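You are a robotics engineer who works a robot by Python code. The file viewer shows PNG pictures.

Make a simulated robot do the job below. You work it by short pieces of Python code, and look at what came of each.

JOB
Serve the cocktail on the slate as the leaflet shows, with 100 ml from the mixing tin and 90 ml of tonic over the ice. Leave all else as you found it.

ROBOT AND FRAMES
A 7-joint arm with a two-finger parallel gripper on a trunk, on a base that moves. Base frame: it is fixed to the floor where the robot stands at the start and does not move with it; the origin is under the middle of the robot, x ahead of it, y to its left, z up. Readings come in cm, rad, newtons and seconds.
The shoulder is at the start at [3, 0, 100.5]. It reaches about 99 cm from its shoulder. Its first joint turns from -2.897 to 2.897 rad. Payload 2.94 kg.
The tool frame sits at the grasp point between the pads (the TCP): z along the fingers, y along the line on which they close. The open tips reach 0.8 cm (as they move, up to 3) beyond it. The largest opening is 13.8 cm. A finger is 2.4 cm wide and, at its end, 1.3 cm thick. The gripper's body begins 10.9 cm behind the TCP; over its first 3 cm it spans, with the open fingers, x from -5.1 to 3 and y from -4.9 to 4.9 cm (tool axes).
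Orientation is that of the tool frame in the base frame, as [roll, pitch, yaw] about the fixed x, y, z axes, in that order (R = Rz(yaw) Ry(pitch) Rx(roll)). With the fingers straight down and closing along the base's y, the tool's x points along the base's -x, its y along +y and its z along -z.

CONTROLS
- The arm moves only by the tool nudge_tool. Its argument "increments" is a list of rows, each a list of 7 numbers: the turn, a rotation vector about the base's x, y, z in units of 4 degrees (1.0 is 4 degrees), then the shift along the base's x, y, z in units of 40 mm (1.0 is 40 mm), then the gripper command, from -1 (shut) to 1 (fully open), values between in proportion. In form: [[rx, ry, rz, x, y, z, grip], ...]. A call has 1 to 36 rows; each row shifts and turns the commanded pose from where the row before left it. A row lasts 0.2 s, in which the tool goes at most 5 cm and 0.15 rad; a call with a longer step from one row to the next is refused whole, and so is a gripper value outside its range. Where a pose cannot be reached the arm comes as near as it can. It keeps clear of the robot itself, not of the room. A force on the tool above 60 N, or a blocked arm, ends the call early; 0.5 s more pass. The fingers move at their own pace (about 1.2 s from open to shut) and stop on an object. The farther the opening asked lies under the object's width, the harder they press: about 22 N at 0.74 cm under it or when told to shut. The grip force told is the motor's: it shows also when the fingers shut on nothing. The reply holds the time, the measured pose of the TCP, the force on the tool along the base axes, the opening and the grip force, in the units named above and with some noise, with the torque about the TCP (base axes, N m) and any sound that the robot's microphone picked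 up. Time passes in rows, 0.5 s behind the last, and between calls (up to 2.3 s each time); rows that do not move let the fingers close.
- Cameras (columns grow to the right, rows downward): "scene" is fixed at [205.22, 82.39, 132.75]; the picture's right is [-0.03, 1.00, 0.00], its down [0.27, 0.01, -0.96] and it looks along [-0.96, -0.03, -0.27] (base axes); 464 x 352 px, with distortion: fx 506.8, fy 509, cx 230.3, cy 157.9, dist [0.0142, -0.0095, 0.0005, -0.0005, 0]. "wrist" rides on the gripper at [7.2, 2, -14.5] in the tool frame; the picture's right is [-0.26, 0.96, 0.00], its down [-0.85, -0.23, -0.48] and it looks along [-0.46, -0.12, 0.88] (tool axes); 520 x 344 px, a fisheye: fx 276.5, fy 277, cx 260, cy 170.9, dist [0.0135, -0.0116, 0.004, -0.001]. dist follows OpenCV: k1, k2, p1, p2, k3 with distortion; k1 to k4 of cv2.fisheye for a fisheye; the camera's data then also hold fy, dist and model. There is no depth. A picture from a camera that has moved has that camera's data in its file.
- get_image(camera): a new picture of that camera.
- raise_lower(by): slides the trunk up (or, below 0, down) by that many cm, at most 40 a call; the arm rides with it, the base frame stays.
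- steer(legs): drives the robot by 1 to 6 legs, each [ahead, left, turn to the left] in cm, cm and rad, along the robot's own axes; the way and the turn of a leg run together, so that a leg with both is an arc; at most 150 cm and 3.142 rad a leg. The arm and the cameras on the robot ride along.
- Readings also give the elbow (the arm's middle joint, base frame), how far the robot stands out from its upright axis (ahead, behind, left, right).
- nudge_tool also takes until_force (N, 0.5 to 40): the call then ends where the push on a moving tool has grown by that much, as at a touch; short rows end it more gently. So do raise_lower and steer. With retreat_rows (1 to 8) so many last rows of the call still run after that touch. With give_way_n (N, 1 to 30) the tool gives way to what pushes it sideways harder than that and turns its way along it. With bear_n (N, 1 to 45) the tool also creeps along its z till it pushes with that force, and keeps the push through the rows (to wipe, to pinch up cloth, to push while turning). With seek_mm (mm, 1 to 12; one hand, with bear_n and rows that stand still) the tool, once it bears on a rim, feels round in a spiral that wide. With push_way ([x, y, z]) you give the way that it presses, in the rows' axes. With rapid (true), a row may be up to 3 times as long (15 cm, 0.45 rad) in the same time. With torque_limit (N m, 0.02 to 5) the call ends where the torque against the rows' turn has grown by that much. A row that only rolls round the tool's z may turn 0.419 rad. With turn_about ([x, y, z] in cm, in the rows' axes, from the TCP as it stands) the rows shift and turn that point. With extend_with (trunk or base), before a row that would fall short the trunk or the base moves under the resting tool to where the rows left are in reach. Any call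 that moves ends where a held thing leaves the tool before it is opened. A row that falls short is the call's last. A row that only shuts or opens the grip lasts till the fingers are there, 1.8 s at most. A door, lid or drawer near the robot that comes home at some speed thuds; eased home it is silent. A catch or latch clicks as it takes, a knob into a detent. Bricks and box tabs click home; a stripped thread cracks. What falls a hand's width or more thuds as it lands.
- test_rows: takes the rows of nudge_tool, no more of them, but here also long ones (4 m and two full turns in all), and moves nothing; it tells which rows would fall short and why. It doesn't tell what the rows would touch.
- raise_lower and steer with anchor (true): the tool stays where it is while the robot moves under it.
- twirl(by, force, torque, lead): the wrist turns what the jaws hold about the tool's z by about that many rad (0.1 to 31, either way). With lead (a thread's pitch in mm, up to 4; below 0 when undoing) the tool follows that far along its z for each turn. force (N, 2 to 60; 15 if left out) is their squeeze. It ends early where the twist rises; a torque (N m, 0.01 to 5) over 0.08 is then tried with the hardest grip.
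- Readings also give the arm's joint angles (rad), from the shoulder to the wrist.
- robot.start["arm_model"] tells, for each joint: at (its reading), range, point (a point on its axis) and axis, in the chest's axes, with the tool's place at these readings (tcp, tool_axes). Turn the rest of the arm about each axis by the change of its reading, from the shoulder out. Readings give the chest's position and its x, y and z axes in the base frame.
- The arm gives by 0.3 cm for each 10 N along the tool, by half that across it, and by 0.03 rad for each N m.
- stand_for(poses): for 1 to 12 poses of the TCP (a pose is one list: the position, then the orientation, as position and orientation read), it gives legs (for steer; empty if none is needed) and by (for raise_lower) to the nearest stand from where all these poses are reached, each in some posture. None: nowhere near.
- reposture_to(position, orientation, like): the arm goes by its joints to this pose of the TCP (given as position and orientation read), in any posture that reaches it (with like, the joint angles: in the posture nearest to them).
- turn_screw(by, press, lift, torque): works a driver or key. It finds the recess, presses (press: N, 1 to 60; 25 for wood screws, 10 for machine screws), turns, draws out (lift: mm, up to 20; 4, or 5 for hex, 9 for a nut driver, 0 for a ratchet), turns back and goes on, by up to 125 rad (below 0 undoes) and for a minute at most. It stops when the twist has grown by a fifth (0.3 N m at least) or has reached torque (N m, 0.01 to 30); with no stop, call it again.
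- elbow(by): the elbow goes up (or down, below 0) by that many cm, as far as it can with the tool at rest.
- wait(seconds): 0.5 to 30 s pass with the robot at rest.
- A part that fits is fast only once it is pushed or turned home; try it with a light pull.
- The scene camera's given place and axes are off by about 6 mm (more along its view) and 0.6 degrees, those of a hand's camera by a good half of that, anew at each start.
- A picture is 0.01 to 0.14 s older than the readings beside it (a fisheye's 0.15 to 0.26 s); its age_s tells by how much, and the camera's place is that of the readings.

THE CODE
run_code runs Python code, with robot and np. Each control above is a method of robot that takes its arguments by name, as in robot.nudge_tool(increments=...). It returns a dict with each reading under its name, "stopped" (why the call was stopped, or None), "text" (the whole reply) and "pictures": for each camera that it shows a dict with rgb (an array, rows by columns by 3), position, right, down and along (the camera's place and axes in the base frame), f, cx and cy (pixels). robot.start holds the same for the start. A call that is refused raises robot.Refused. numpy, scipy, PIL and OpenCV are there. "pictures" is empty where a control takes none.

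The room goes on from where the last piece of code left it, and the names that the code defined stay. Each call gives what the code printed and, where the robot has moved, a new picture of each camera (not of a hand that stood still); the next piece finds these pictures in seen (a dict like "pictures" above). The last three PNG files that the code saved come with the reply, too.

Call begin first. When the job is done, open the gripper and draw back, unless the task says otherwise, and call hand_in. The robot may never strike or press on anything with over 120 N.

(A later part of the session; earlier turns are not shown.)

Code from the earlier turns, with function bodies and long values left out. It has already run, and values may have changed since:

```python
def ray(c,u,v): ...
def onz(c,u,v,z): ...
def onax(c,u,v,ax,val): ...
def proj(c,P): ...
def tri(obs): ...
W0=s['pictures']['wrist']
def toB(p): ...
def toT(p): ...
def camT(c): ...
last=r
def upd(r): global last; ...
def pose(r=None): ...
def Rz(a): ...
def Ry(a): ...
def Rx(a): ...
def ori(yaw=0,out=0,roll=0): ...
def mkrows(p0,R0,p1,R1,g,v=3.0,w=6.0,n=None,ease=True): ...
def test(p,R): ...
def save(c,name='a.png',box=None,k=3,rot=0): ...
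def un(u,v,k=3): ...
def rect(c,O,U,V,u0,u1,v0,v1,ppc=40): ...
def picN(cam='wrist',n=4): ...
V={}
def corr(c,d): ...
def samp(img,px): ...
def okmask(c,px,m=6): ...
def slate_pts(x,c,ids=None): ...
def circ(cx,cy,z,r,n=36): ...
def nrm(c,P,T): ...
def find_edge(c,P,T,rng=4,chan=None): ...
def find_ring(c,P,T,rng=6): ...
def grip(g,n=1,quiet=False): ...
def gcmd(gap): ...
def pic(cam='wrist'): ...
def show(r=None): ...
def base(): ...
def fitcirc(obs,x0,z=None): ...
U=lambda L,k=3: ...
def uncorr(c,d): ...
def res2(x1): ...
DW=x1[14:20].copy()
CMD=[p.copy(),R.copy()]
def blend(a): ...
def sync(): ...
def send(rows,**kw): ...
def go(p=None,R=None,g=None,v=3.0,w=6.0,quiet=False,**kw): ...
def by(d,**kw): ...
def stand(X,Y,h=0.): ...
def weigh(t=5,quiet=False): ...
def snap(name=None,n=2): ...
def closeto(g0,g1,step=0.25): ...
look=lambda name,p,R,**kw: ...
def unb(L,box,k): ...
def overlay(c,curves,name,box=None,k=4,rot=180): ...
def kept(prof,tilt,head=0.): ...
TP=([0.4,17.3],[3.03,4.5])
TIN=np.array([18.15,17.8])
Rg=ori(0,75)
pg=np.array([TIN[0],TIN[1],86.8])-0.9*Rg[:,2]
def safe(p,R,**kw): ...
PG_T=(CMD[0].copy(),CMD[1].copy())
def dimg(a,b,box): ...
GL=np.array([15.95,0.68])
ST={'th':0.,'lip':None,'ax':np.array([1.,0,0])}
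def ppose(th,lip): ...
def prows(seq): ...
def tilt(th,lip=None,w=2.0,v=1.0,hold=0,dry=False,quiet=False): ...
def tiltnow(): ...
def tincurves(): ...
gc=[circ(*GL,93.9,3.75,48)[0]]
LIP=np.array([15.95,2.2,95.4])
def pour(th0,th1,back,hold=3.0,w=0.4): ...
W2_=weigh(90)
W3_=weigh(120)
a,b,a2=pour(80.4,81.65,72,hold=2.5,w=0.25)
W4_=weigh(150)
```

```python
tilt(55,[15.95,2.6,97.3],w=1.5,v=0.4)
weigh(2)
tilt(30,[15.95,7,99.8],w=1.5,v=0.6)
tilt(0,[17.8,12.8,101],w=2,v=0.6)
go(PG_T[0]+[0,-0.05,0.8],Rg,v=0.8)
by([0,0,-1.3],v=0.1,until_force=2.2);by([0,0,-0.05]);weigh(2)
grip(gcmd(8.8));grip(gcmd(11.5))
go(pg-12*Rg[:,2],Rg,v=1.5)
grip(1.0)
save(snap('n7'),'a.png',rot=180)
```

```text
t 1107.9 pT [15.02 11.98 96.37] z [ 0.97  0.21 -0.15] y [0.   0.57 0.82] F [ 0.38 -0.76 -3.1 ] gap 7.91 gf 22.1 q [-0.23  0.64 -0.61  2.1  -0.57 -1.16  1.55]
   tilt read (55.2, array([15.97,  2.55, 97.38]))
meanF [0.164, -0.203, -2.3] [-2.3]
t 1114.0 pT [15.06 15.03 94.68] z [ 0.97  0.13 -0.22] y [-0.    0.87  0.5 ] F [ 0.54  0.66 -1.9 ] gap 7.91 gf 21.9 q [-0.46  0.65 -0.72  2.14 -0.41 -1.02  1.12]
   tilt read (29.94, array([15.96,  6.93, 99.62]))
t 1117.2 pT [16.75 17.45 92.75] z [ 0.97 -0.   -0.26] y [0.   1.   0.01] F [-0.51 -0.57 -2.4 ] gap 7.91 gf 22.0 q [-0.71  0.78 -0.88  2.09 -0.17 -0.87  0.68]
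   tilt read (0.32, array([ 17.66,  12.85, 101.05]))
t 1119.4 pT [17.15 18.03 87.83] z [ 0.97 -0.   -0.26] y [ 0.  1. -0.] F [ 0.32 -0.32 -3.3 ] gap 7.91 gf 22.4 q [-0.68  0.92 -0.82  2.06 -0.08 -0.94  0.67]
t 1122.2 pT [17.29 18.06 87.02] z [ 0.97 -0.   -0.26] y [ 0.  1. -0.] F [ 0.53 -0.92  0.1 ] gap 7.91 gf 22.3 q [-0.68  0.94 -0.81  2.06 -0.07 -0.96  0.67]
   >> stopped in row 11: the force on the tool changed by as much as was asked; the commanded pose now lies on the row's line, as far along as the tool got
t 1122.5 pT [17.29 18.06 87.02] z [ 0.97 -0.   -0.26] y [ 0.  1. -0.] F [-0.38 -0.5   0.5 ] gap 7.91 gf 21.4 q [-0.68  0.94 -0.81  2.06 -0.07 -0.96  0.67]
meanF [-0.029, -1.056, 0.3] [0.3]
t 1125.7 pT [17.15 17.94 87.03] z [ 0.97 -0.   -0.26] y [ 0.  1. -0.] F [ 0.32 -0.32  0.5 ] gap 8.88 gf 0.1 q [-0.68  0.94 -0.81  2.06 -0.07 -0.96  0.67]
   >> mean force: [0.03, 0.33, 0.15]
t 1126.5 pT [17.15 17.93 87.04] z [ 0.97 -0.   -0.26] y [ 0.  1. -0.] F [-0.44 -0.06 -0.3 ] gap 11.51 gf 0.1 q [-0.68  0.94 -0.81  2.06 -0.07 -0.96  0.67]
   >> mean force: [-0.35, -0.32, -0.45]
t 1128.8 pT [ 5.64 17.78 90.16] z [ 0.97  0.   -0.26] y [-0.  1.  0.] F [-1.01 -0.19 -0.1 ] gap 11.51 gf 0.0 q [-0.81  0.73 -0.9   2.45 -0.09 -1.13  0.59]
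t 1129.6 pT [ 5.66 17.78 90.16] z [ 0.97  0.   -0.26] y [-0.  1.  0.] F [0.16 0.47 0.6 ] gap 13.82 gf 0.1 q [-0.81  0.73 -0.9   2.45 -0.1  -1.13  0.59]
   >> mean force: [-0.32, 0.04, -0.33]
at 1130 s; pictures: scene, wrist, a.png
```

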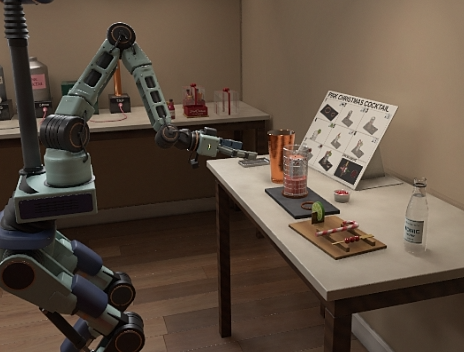

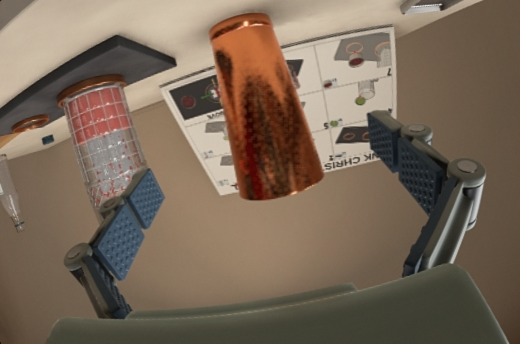

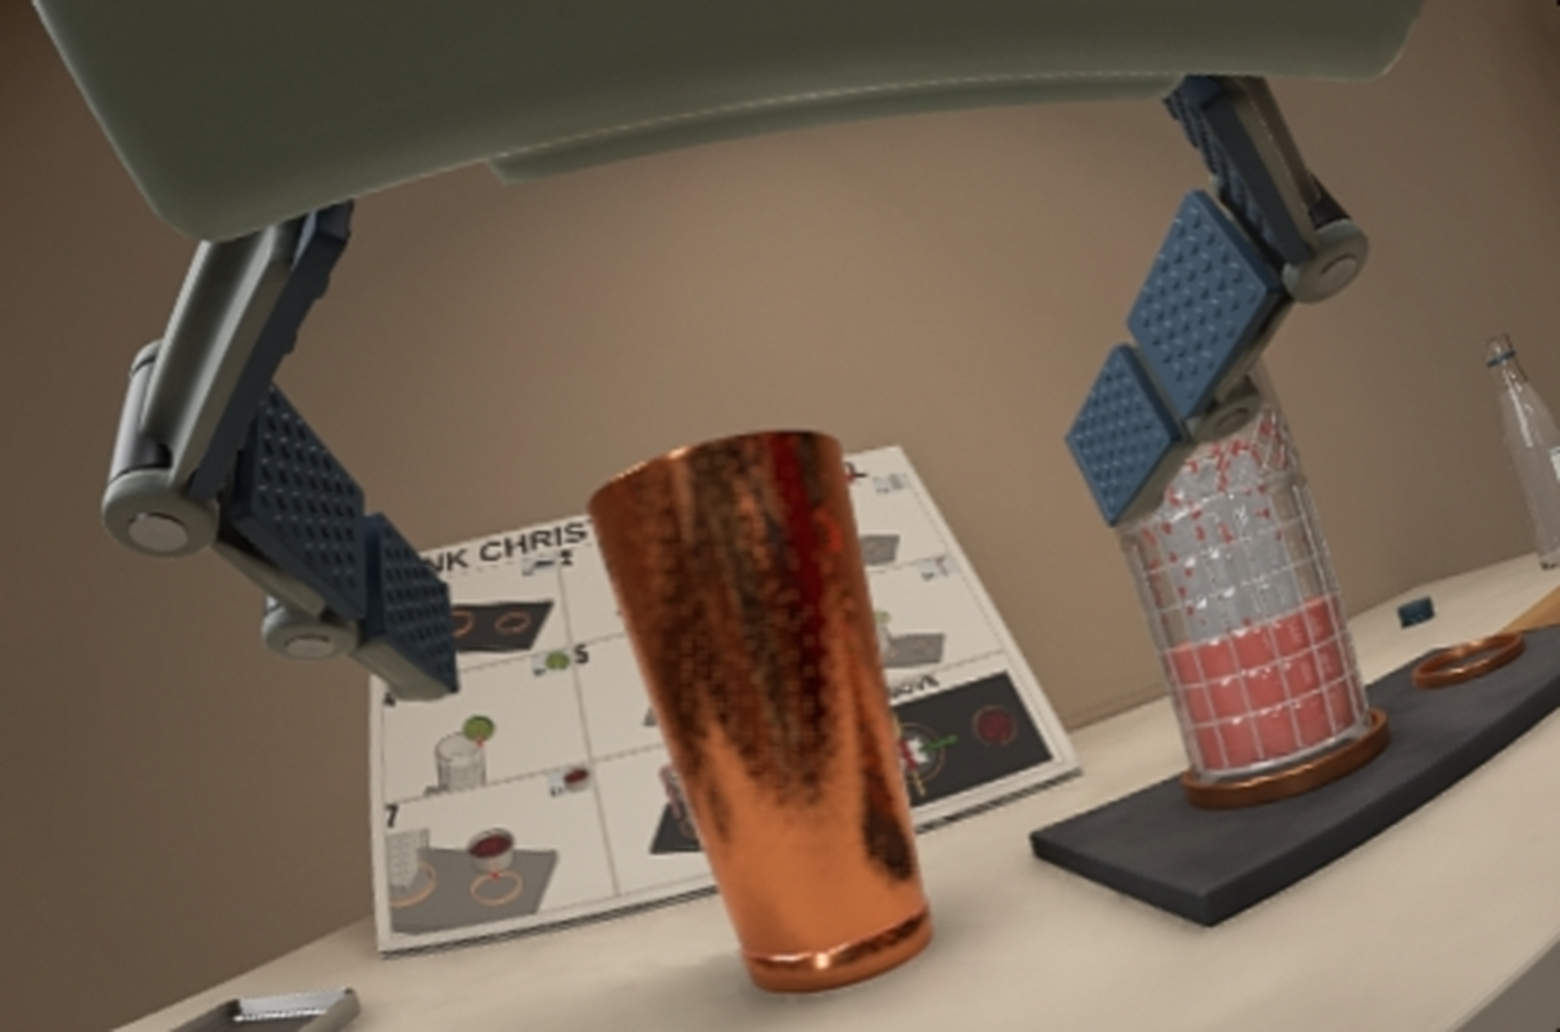

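```python
safe([6,0.7,89.5],Rg,v=2)
c=snap('lv1',4)
overlay(c,[circ(*GL,z,r,48)[0] for z,r in((80.2,3.15),(84.5,3.27),(93.9,3.75))],'a.png',box=(190,0,340,220),k=5)
W0T=corr(camT(W0),DW)
print('ped',onz(W0T,256,237,2),onz(V['g2'],*un(1445,490),5),onz(V['g4'],*un(1462,505),5))
for z in(70,75):
    fitcirc([(W0T,[(150,308),(200,291),(256,285),(310,287)]),(V['g2'],U([(1430,50),(1440,110),(1490,200),(1555,275)])),(V['g4'],U([(1460,75),(1475,150),(1550,265)]))],[-119,-50,75,45],z=z)
print('seat',onz(V['g12'],*un(975,357),0),onz(V['g12'],*un(1078,358),0),onz(V['board1'],*un(1150,830),5),onz(V['board1'],*un(1130,1030),0))
```

```text
t 1132.7 pT [ 5.9   0.56 89.35] z [ 0.97  0.01 -0.26] y [-0.01  1.    0.  ] F [0.67 0.73 0.4 ] gap 13.82 gf 0.1 q [-0.33  0.88 -0.97  2.29 -0.5  -1.41  0.74]
ped [-118.46  -49.56    2.  ] [-114.32  -49.79    5.  ] [-116.2   -51.53    5.  ]
[-122.58  -54.13   70.     48.5 ] rms px 2.09
[-114.63  -50.29   75.     48.43] rms px 1.7
seat [-41.28 -76.16   0.  ] [-60.96 -71.42   0.  ] [-23.74 -78.97   5.  ] [-57.53 -71.03   0.  ]
at 1133 s; pictures: scene, wrist, a.png
```

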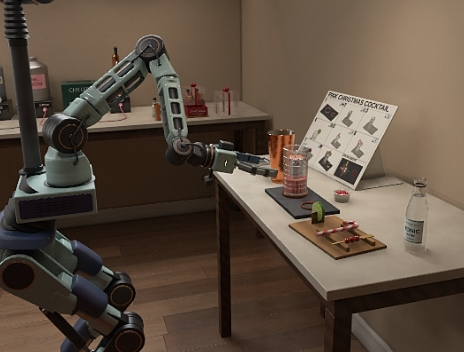

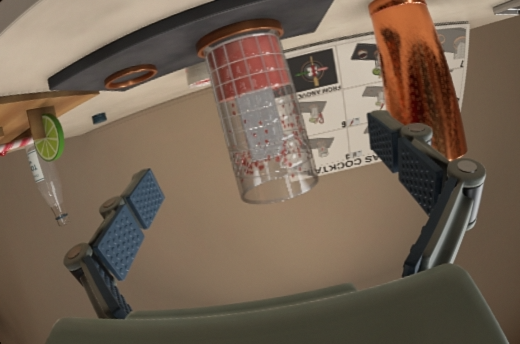

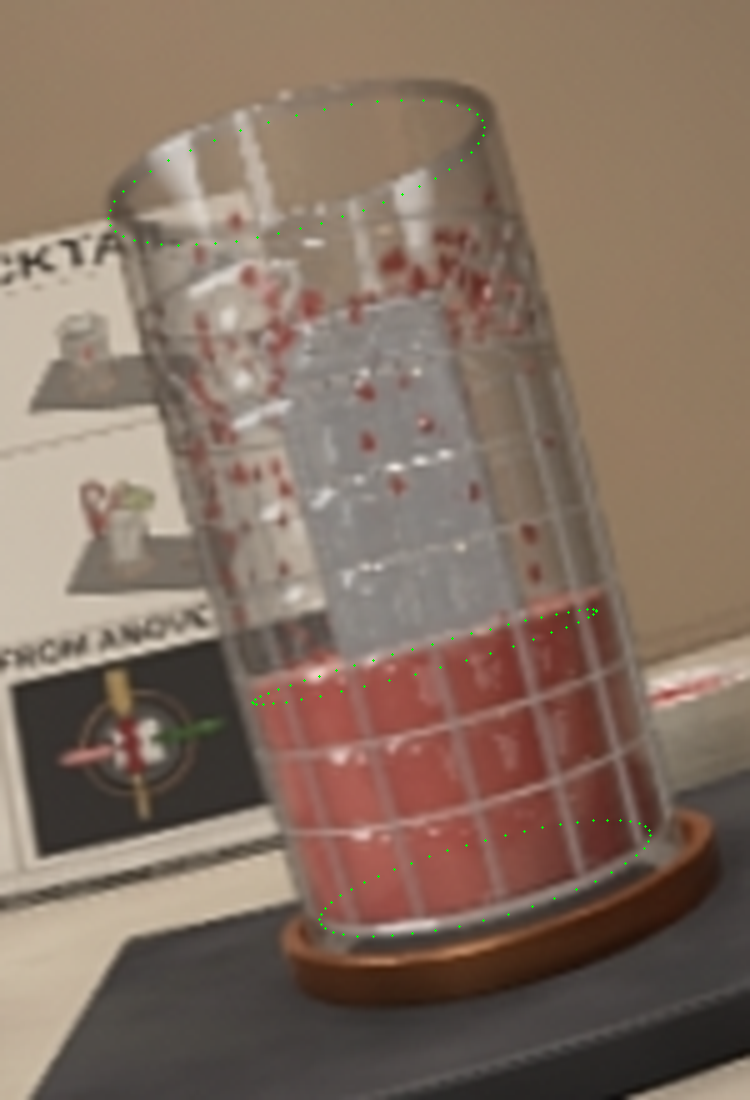

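```python
safe([3,-3,101],ori(0,60),v=2,w=3)
stand(-41,-15)
Rb=ori(0,58);BOT=np.array([28.3,-42.1])
pb=np.array([BOT[0],BOT[1],85.3])-1.0*Rb[:,2]
safe(pb-11*Rb[:,2],Rb,v=2,w=3)
c=snap('b1',4);save(c,'a.png',rot=180);save(c,'b.png',box=(200,10,320,200),k=6,rot=180)
```

```text
t 1135.3 pT [  2.93  -3.18 100.92] z [ 0.86 -0.   -0.5 ] y [ 0.  1. -0.] F [-0.13 -0.38  0.1 ] gap 13.82 gf 0.1 q [-0.56  0.48 -1.38  2.16 -1.25 -0.96  1.16]
t 1138.8 pT [ 15.77 -35.75 100.99] z [ 0.86 -0.   -0.5 ] y [ 0.  1. -0.] F [-0.28  0.41  0.4 ] gap 13.82 gf 0.0 q [-0.56  0.48 -1.38  2.16 -1.25 -0.96  1.16]
base (array([-41.2 , -15.06]), 0.0020000000000000018)
t 1140.8 pT [ 17.96 -41.97  91.57] z [ 0.85 -0.   -0.53] y [ 0.  1. -0.] F [ 0.63 -0.95  0.2 ] gap 13.82 gf 0.0 q [-0.17  0.77 -1.1   2.04 -1.07 -1.14  1.05]
at 1141 s; pictures: scene, wrist, a.png, b.png
```

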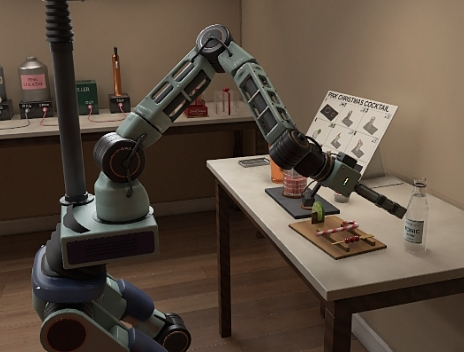

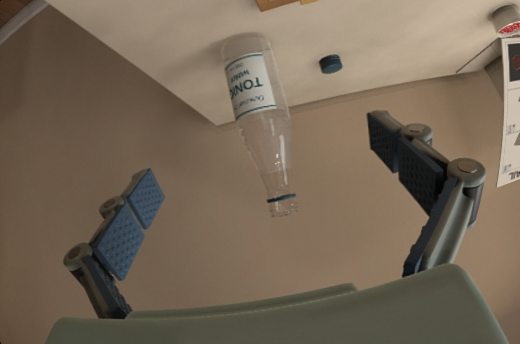

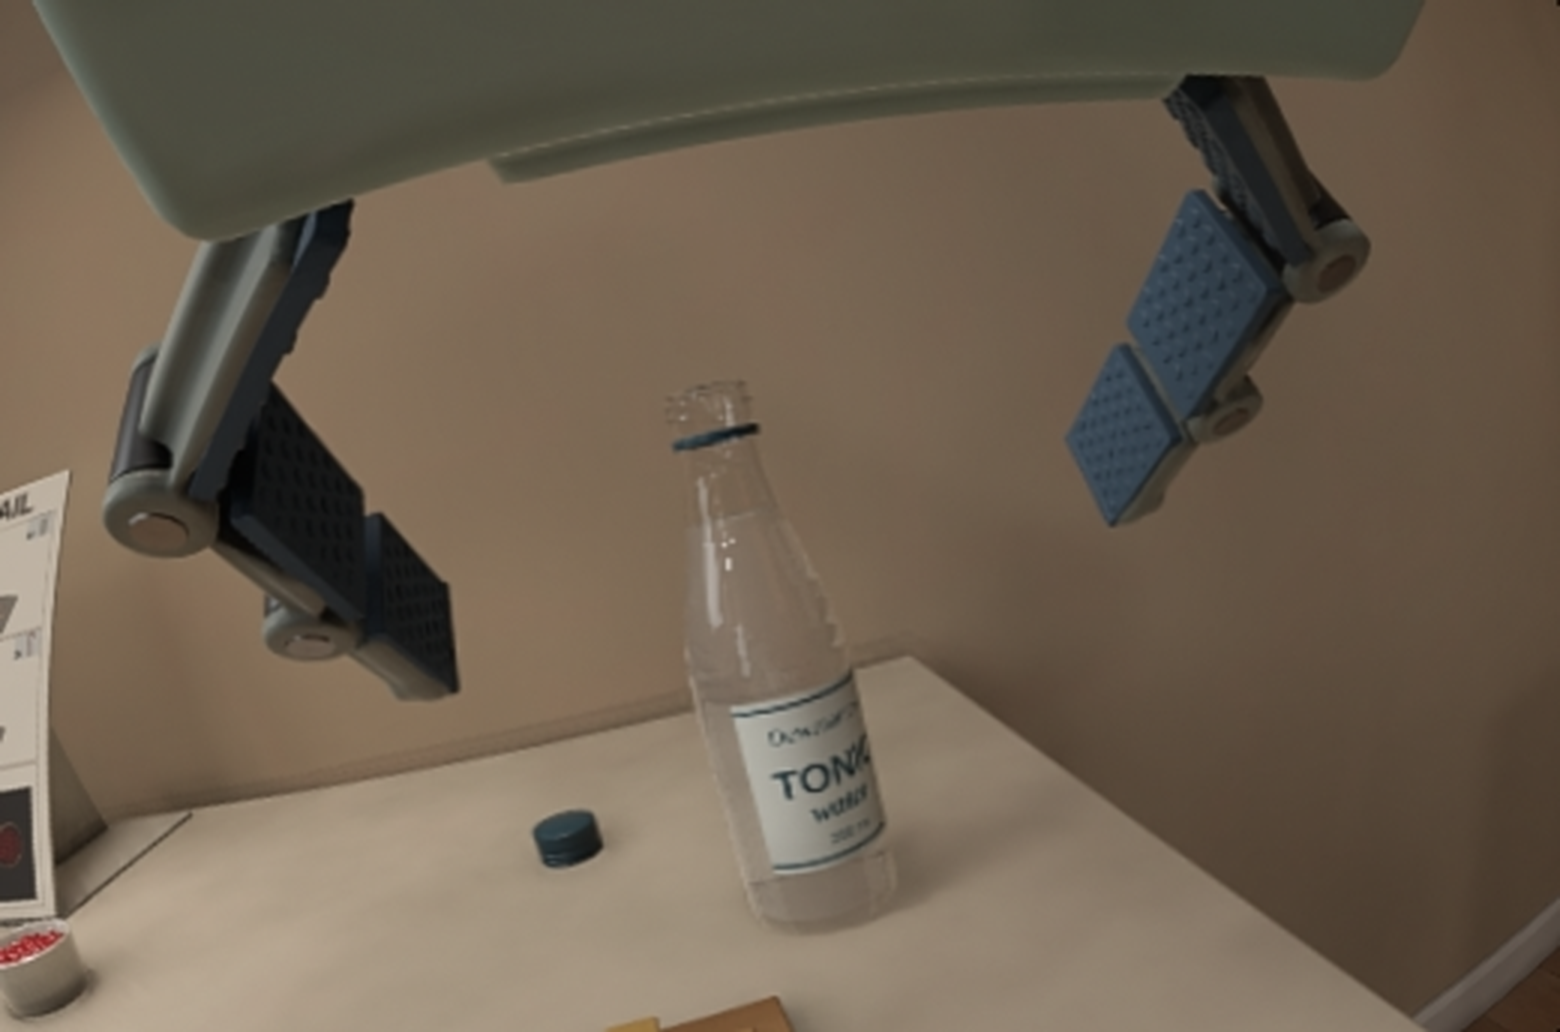

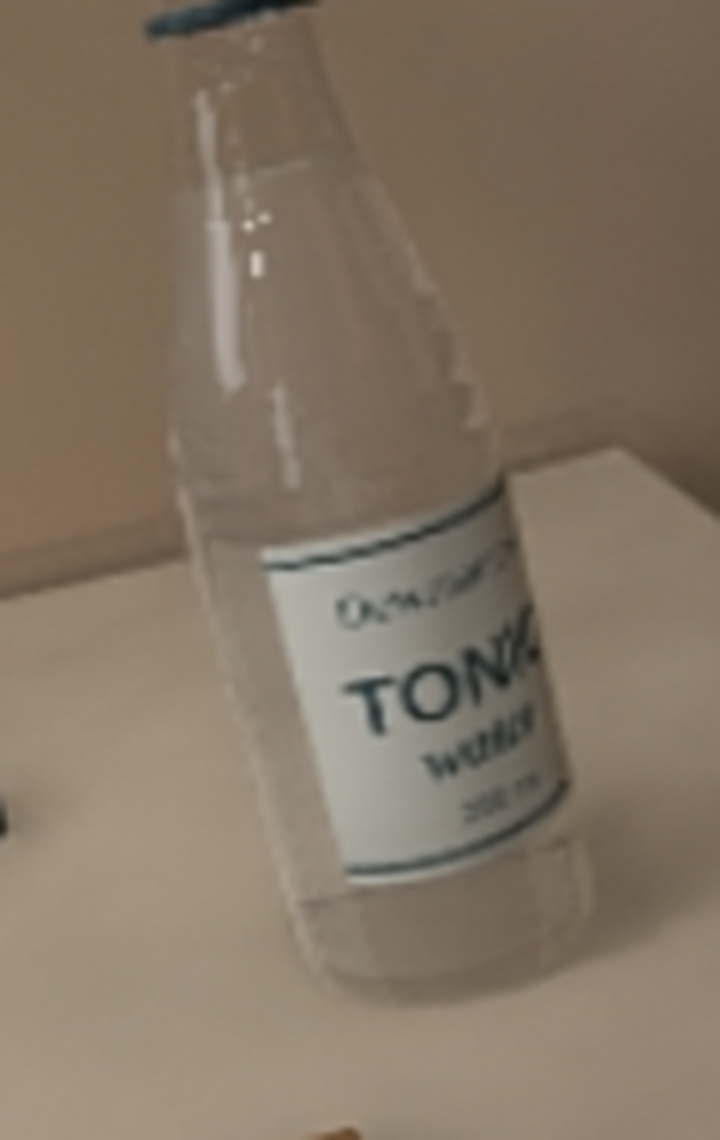

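```python
c=V['b1']
def sil(c,uv,ax):
    o,d=ray(c,*uv);dh=d[:2];t=(np.array(ax)-o[:2])@dh/(dh@dh);p=o+d*t
    return round(p[2]-78,2),round(float(np.cross([*dh/np.linalg.norm(dh),0],[*(p[:2]-ax),0])[2]),2)
L=unb([(168,50),(170,130),(170,200),(168,300),(166,400),(176,500),(222,700),(285,930)],(200,10,320,200),6)
Rr=unb([(312,15),(340,110),(378,175),(440,290),(482,390),(510,480),(555,690),(595,880)],(200,10,320,200),6)
print([sil(c,p,BOT) for p in L]);print([sil(c,p,BOT) for p in Rr])
print('level',sil(c,unb([(270,175)],(200,10,320,200),6)[0],BOT),'top',sil(c,un(667,398),BOT),sil(c,un(745,381),BOT),'ring',sil(c,un(672,447),BOT),sil(c,un(760,428),BOT))
fitcirc([(V['g1'],U([(993,440),(1030,414),(1069,452),(1035,482)])),(V['g2'],U([(566,215),(602,185),(642,205),(606,234)])),(V['g3'],U([(892,224),(930,212),(970,219),(932,231)])),(V['g4'],U([(683,365),(725,327),(770,362),(727,395)]))],[27,-42,95,1.2])
print(tri([(c,*un(716,437)),(V['g3'],*un(934,268)),(V['g2'],*un(610,243)),(V['g1'],*un(1020,480))]))
```

```text
[(np.float64(16.02), 0.99), (np.float64(14.8), 1.24), (np.float64(13.73), 1.49), (np.float64(12.21), 1.88), (np.float64(10.67), 2.29), (np.float64(9.06), 2.53), (np.float64(5.58), 2.63), (np.float64(1.11), 2.65)]
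[(np.float64(16.05), -1.34), (np.float64(14.5), -1.44), (np.float64(13.37), -1.79), (np.float64(11.39), -2.34), (np.float64(9.67), -2.65), (np.float64(8.12), -2.78), (np.float64(4.37), -2.77), (np.float64(0.63), -2.77)]
level (np.float64(13.75), -0.13) top (np.float64(17.94), 1.09) (np.float64(17.91), -1.42) ring (np.float64(16.4), 1.28) (np.float64(16.36), -1.55)
[ 28.18 -42.13  95.73   1.32] rms px 1.09
(array([ 28.06, -42.16,  94.26]), [0.14, 0.01, 0.16, 0.17])
at 1141 s; pictures: none, as the robot has not moved
```

```python
zs=np.array([0.6,8.3,9.4,10.4,11.6,13.6,14.8,16,17.9]);ro=np.array([2.7,2.7,2.58,2.42,2.15,1.62,1.33,1.17,1.17])
for t in(.2,.25,.3):
    z=np.linspace(.6,13.75,200);print(t,np.trapezoid(np.pi*np.interp(z,zs,ro-t)**2,z))
BP=(zs,ro-0.27)
for h in(0.1,0.3): print([(t,round(kept(BP,t,h))) for t in range(56,92,2)])
BOT=np.array([28.15,-42.17]);pb=np.array([BOT[0],BOT[1],85.0])-1.0*Rb[:,2]
grip(gcmd(9))
safe(pb,Rb,v=1.2)
save(snap('b2'),'a.png',k=2,rot=180)
c=pic('scene');save(c,'c.png',box=(310,140,450,270),k=7)
```

```text
0.2 223.7161556665278
0.25 214.29533159787923
0.3 205.08106724620416
[(56, 221), (58, 220), (60, 220), (62, 220), (64, 219), (66, 218), (68, 217), (70, 215), (72, 211), (74, 206), (76, 199), (78, 188), (80, 172), (82, 151), (84, 129), (86, 106), (88, 83), (90, 60)]
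[(56, 222), (58, 221), (60, 221), (62, 221), (64, 221), (66, 220), (68, 219), (70, 218), (72, 216), (74, 211), (76, 205), (78, 196), (80, 183), (82, 164), (84, 142), (86, 119), (88, 95), (90, 72)]
t 1142.0 pT [ 17.99 -42.21  91.71] z [ 0.85 -0.   -0.53] y [ 0.  1. -0.] F [-0.09  0.03  0.7 ] gap 8.96 gf 0.0 q [-0.17  0.77 -1.1   2.03 -1.07 -1.14  1.05]
   >> mean force: [-0.1, 0.26, -0.19]
t 1144.9 pT [ 27.24 -42.28  85.61] z [ 0.85  0.   -0.53] y [-0.  1.  0.] F [ 0.35 -0.22  0.6 ] gap 8.96 gf 0.2 q [-0.1   0.99 -0.96  1.76 -0.93 -1.05  1.13]
at 1145 s; pictures: scene, wrist, a.png, c.png
```

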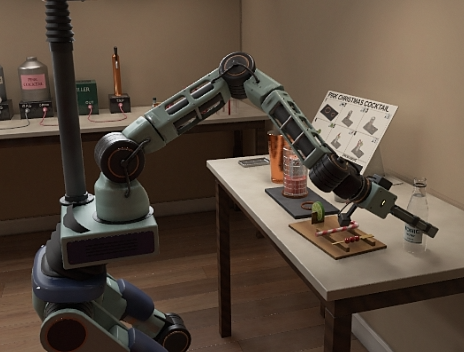

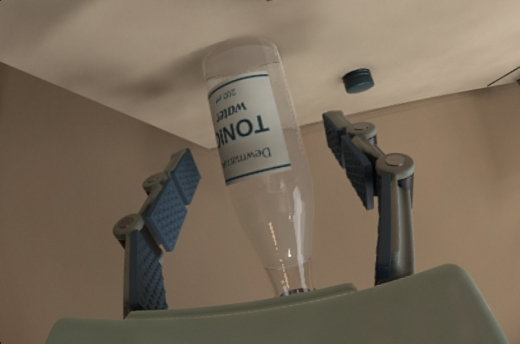

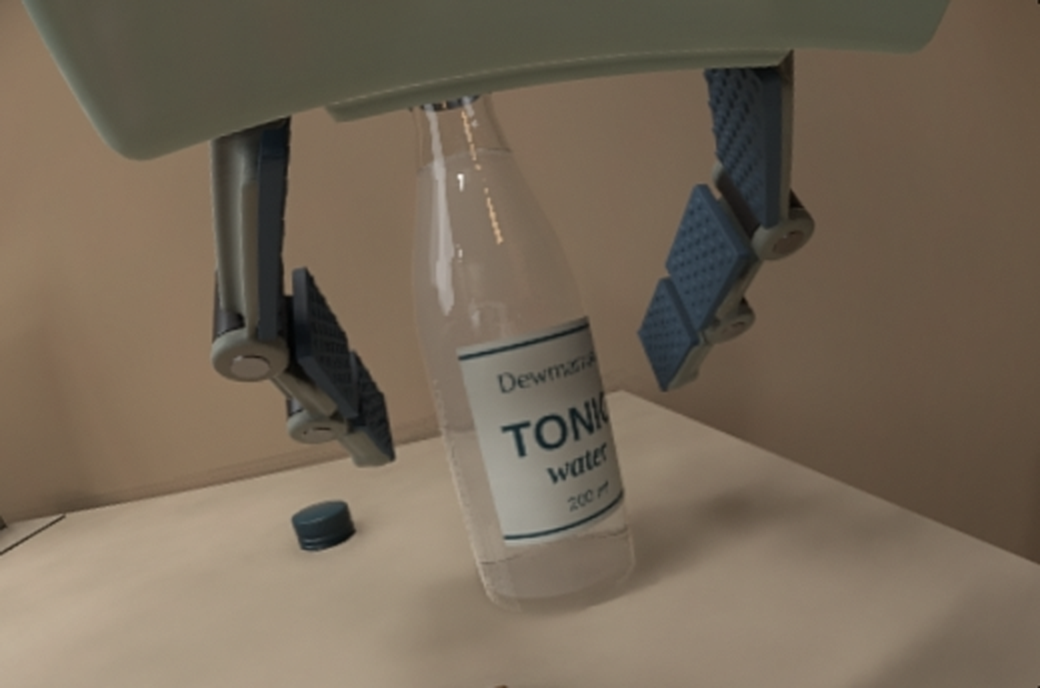

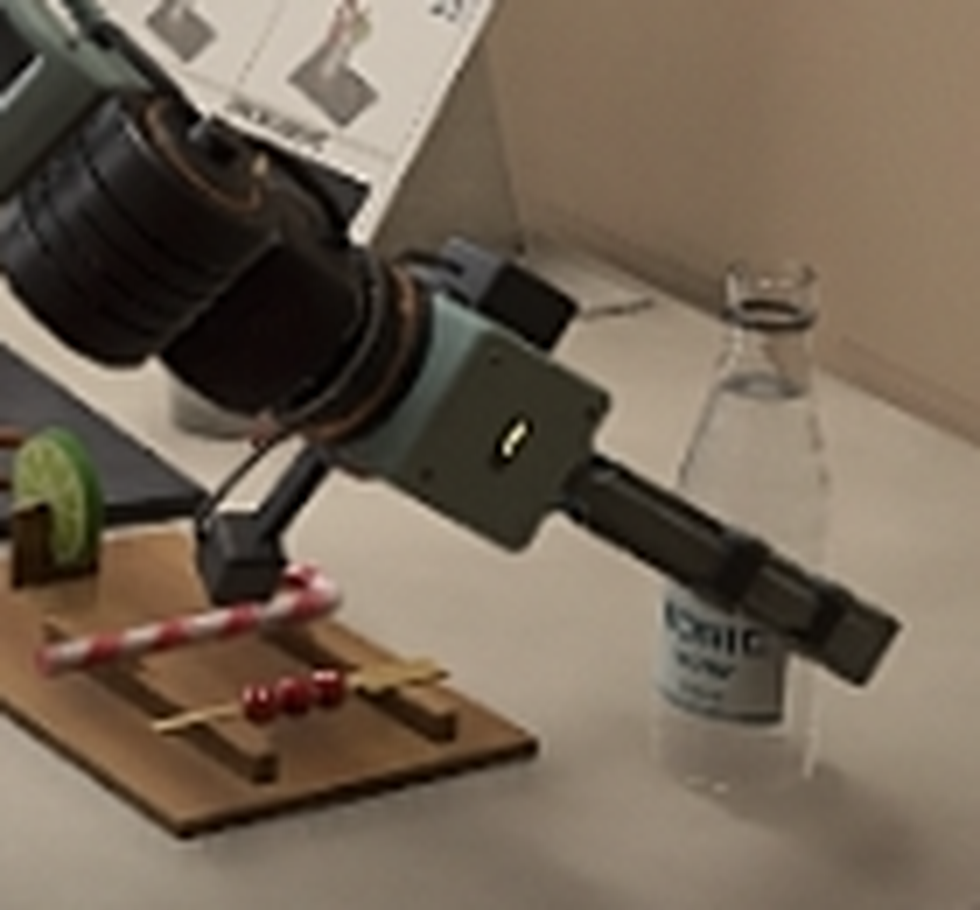

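```python
grip(gcmd(6.1));grip(gcmd(3.9),2);weigh(2)
a=snap('b3');PG_B=(CMD[0].copy(),CMD[1].copy());print(PG_B[0])
by([0,0,0.7],v=0.2);weigh(3)
b=snap('b4');print(dimg(a,b,(210,70,290,180)))
save(b,'a.png',k=2,rot=180)
WB0=weigh(150)
```

```text
t 1145.9 pT [ 27.28 -42.26  85.61] z [ 0.85 -0.   -0.53] y [ 0.  1. -0.] F [ 0.03 -0.22  0.  ] gap 6.04 gf 0.0 q [-0.1   0.99 -0.96  1.76 -0.93 -1.04  1.13]
   >> mean force: [0.37, 0.15, 0.14]
t 1146.9 pT [ 27.32 -42.23  85.48] z [ 0.85  0.   -0.53] y [-0.  1.  0.] F [ 0.57  0.76 -0.5 ] gap 5.04 gf 21.9 q [-0.1   0.99 -0.96  1.76 -0.93 -1.05  1.13]
   >> mean force: [-0.51, -0.12, 0.53]
meanF [0.578, 1.557, 0.46] [0.46]
[ 27.29 -42.22  85.54]
t 1151.1 pT [ 27.24 -42.31  86.25] z [ 0.85  0.   -0.53] y [-0.  1.  0.] F [-0.22 -0.03 -3.2 ] gap 5.04 gf 22.0 q [-0.1   0.97 -0.96  1.76 -0.95 -1.04  1.15]
meanF [0.092, -0.01, -3.79] [-3.79]
((-0.003221525380737944, -0.04826462156077582), 1.0052522136767705)
meanF [0.001, -0.009, -3.674] [-3.65 -3.69 -3.69 -3.65 -3.69]
at 1305 s; pictures: scene, wrist, a.png
```

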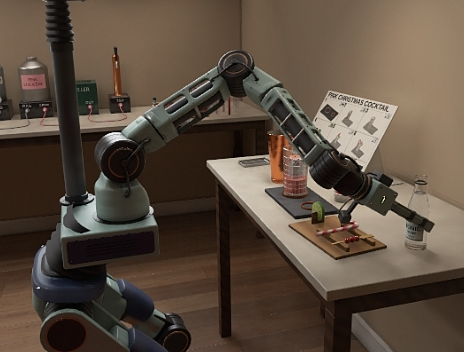

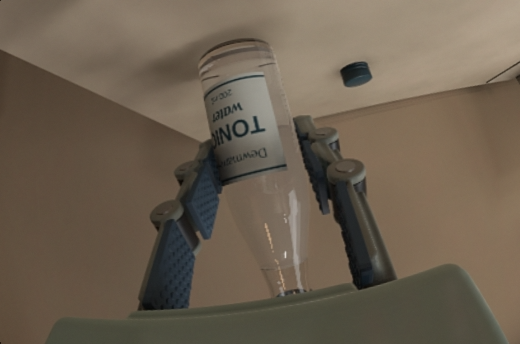

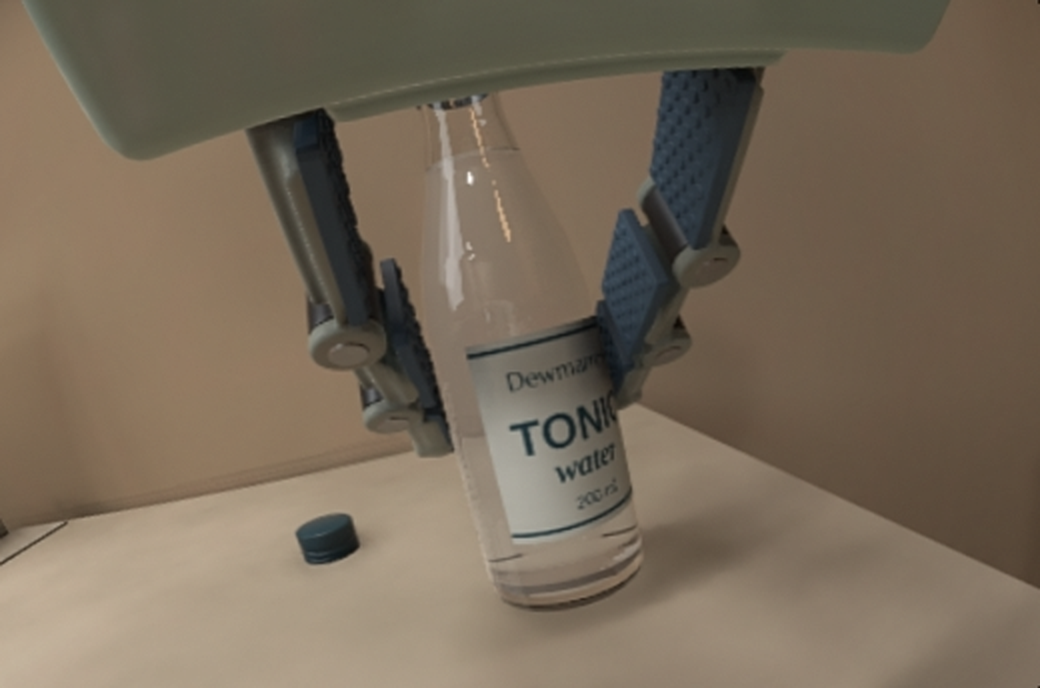

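```python
OFF=np.array([0.86,1.2,10.3]);RG=Rb.copy();ST['ax']=np.array([-1.,0,0]);ST['th']=0.;ST['lip']=CMD[0]+OFF
seq=[(0,[28,-41,108]),(0,[17,-14,108]),(20,[16,-9,105.5]),(35,[16,-6,103.5]),(50,[16,-3,100.5]),(62,[16,-1.1,97.8]),(75,[16,-0.9,96]),(88,[16,-0.9,95.4])]
print(robot.test_rows(increments=[[float(x) for x in q] for q in prows(seq)])['text'])
def handpts(gap):
    P=[]
    for z in np.arange(-10.9,3,0.7):
        w=gap/2+(2.2 if z<0 else 1.4)
        P+=[[a*1.3,b*w,z] for a in(-1,1) for b in(-1,1)]
    for z in np.arange(-20,-10.8,1.0): P+=[[a,b,z] for a in(-5.3,0,3.2) for b in(-5.2,0,5.2)]
    for z in np.arange(-34,-20,2.0): P+=[[6*np.cos(a),6*np.sin(a),z] for a in np.arange(0,6.28,.6)]
    P+=[[7.2+a,2.2+b,-15.5+d] for a in(-2,3) for b in(-2,2) for d in(-2.5,2)]
    return np.array(P)
def cyl_d(P,c,r,top): return np.hypot(np.maximum(np.hypot(*(P[:,:2]-c).T)-r,0),np.maximum(P[:,2]-top,0)).min()
for th,l in seq:
    p,R=ppose(th,l);P=p+handpts(5.2)@R.T
    print(th,p,'minz',P[:,2].min().round(1),'glass',cyl_d(P,GL,3.9,94.1).round(1),'tin',cyl_d(P,TIN,4.7,95.5).round(1))
```

```text
every row is in reach
0 [ 27.14 -42.2   97.7 ] minz 95.3 glass 34.4 tin 50.4
0 [ 16.14 -15.2   97.7 ] minz 95.3 glass 7.7 tin 23.7
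20 [ 15.14 -13.65  96.23] minz 92.6 glass 5.7 tin 21.8
35 [ 15.14 -12.89  95.75] minz 91.5 glass 4.7 tin 18.8
50 [ 15.14 -11.66  94.8 ] minz 90.2 glass 3.7 tin 16.0
62 [ 15.14 -10.76  94.02] minz 89.4 glass 3.3 tin 14.8
75 [ 15.14 -11.16  94.49] minz 89.6 glass 3.4 tin 15.3
88 [ 15.14 -11.24  96.24] minz 90.8 glass 3.6 tin 16.1
at 1305 s; pictures: scene, wrist
```

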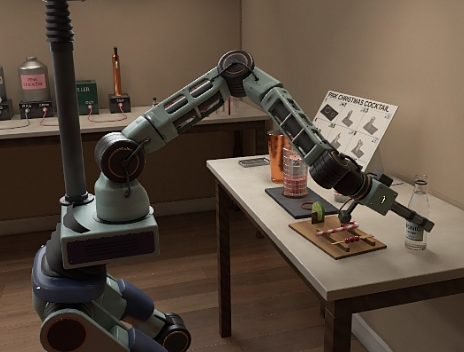

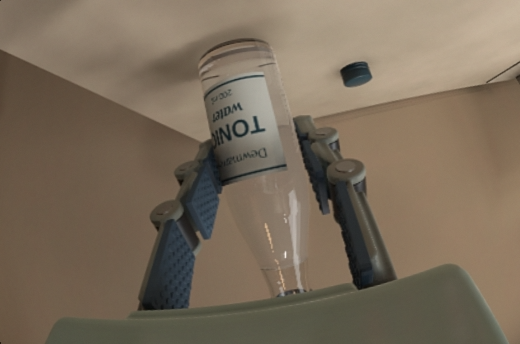

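```python
tilt(0,[28,-41,108],v=1.0)
tilt(0,[17,-14,108],v=1.2)
tilt(30,[16,-6,104.5],w=1.5,v=0.5)
tilt(50,[15.95,-1.3,99.8],w=1.0,v=0.3)
tilt(62,[15.95,-1.0,97.5],w=0.8,v=0.3)
def botcurves():
    p,R=pose();Q=R@RG.T
    return [p+(circ(0.86,0,z,r,30)[0])@Q.T for z,r in((10.3,1.25),(-7.5,2.65),(0.5,2.7))]
c=snap('q1');overlay(c,botcurves()+gc,'b.png',k=2.5,rot=0)
c=picN('scene',4);overlay(c,botcurves()+gc,'a.png',box=(250,105,350,205),k=9,rot=0)
WB62=weigh(60)
```

```text
t 1307.5 pT [ 27.33 -42.09  97.48] z [ 0.85 -0.   -0.53] y [-0.  1. -0.] F [ 0.57 -0.19 -3.6 ] gap 5.04 gf 22.3 q [-0.17  0.79 -1.09  1.71 -1.21 -1.    1.38]
   tilt read (0.08, array([ 28.2 , -40.88, 107.78]))
t 1312.9 pT [ 16.11 -15.2   97.62] z [ 0.85  0.   -0.53] y [-0.  1. -0.] F [ 0.54  0.03 -3.8 ] gap 5.04 gf 21.9 q [-1.33  0.43 -1.52  2.36 -0.85 -0.5   1.07]
   tilt read (0.25, array([ 17.01, -13.99, 107.92]))
t 1317.1 pT [ 15.18 -12.19  96.2 ] z [ 0.85 -0.26 -0.46] y [-0.    0.87 -0.5 ] F [ 0.13  1.33 -3.7 ] gap 5.04 gf 21.8 q [-1.55  0.92 -1.58  2.38 -0.65 -0.37  0.95]
   tilt read (29.7, array([ 15.99,  -6.04, 104.56]))
t 1322.1 pT [15.01 -9.99 94.19] z [ 0.85 -0.4  -0.34] y [-0.    0.64 -0.77] F [-0.26 -0.76 -3.6 ] gap 5.04 gf 22.1 q [-1.63  1.23 -1.51  2.33 -0.57 -0.21  0.91]
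   tilt read (50.03, array([15.85, -1.32, 99.89]))
t 1325.4 pT [ 15.07 -10.76  93.79] z [ 0.85 -0.47 -0.25] y [-0.    0.47 -0.88] F [ 0.38  0.82 -4.7 ] gap 5.04 gf 21.8 q [-1.64  1.4  -1.49  2.32 -0.55 -0.18  0.87]
   tilt read (61.79, array([15.94, -1.12, 97.6 ]))
meanF [-0.033, 0.011, -3.665] [-3.7  -3.63]
at 1387 s; pictures: scene, wrist, b.png, a.png
```

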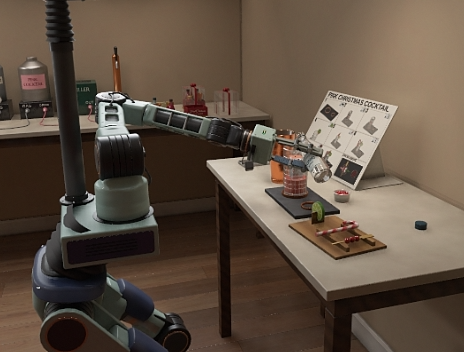

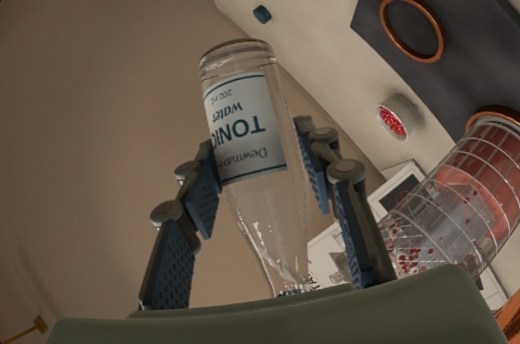

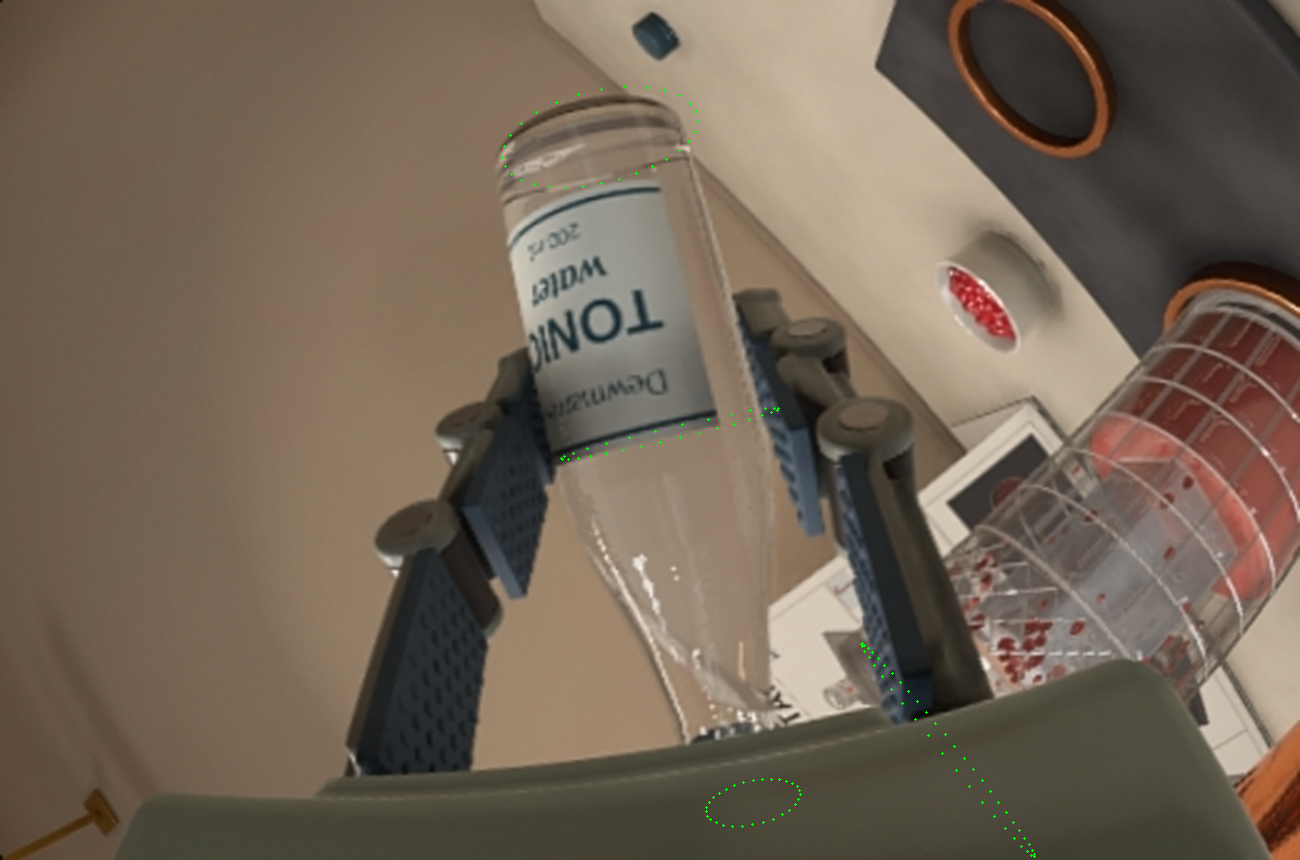

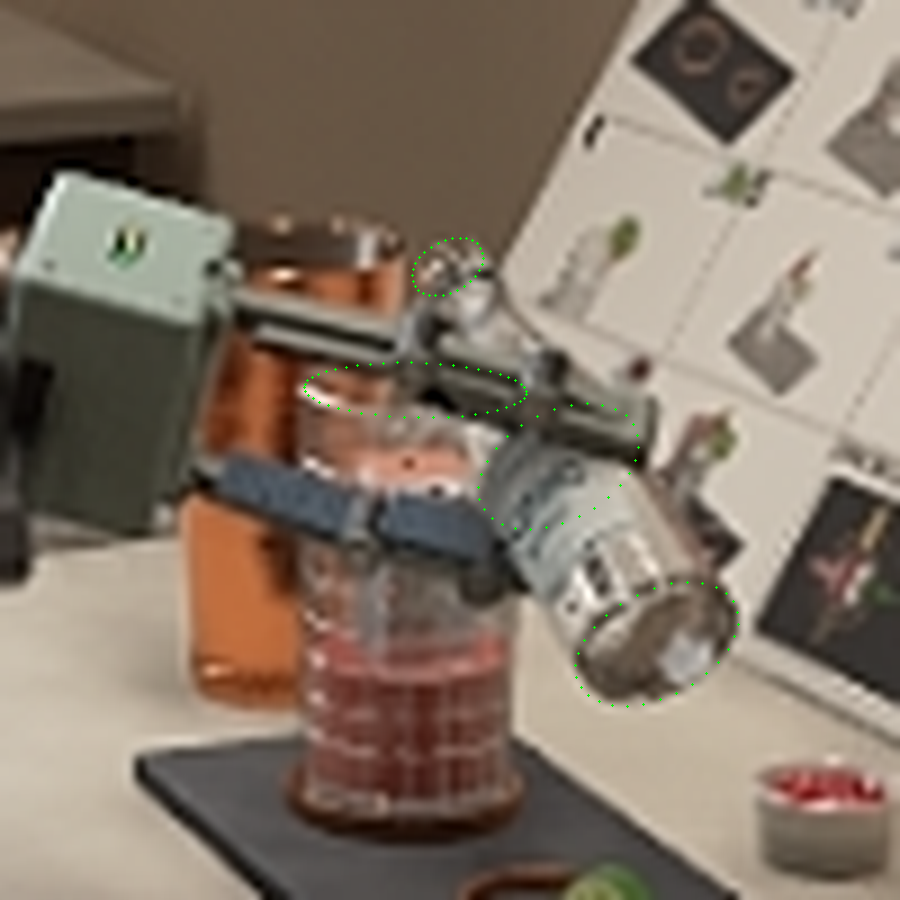

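```python
print(toT(last['elbow']))
upd(robot.elbow(by=14));show();print(toT(last['elbow']),tiltnow())
LIP=np.array([15.95,-0.9,95.6])
tilt(72,LIP+[0,0,0.6],w=0.8,v=0.3)
weigh(5)
a,b,a2=pour(75,81,72,hold=3.0,w=0.4)
show()
B0=3.671
Wq=weigh(90);print('poured g',(B0+Wq[2])/9.81*1000)
save(a,'a.png',box=(250,105,350,205),k=9);save(b,'b.png',box=(240,60,520,344),k=4,rot=-90)
save(snap('q2'),'c.png',box=(240,60,520,344),k=4,rot=-90)
```

```text
[-37.09  20.86 106.31]
t 1389.0 pT [ 15.11 -10.76  93.78] z [ 0.85 -0.47 -0.25] y [-0.    0.47 -0.88] F [ 0.41 -0.03 -3.5 ] gap 5.04 gf 22.0 q [-1.55  0.98 -1.25  2.32  1.06 -0.36 -0.96]
[-34.26  15.39 119.44] (61.79, array([15.98, -1.12, 97.59]))
t 1392.1 pT [ 15.15 -11.16  94.13] z [ 0.85 -0.5  -0.16] y [-0.    0.31 -0.95] F [-0.32  0.32 -2.9 ] gap 5.04 gf 22.2 q [-1.57  1.13 -1.27  2.31  1.14 -0.35 -1.06]
   tilt read (72.14, array([16.01, -0.99, 96.15]))
meanF [0.006, -0.044, -3.66] [-3.66]
held at (80.64, array([16.02, -0.81, 95.54]))
t 1406.7 pT [ 15.03 -11.03  93.81] z [ 0.85 -0.51 -0.16] y [ 0.    0.31 -0.95] F [ 0.09 -0.35 -3.6 ] gap 5.04 gf 21.1 q [-1.57  1.15 -1.27  2.31  1.16 -0.34 -1.06]
meanF [0.009, -0.003, -3.22] [-3.22 -3.24 -3.2 ]
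poured g 45.97349643221199
at 1497 s; pictures: scene, wrist, a.png, b.png, c.png
```

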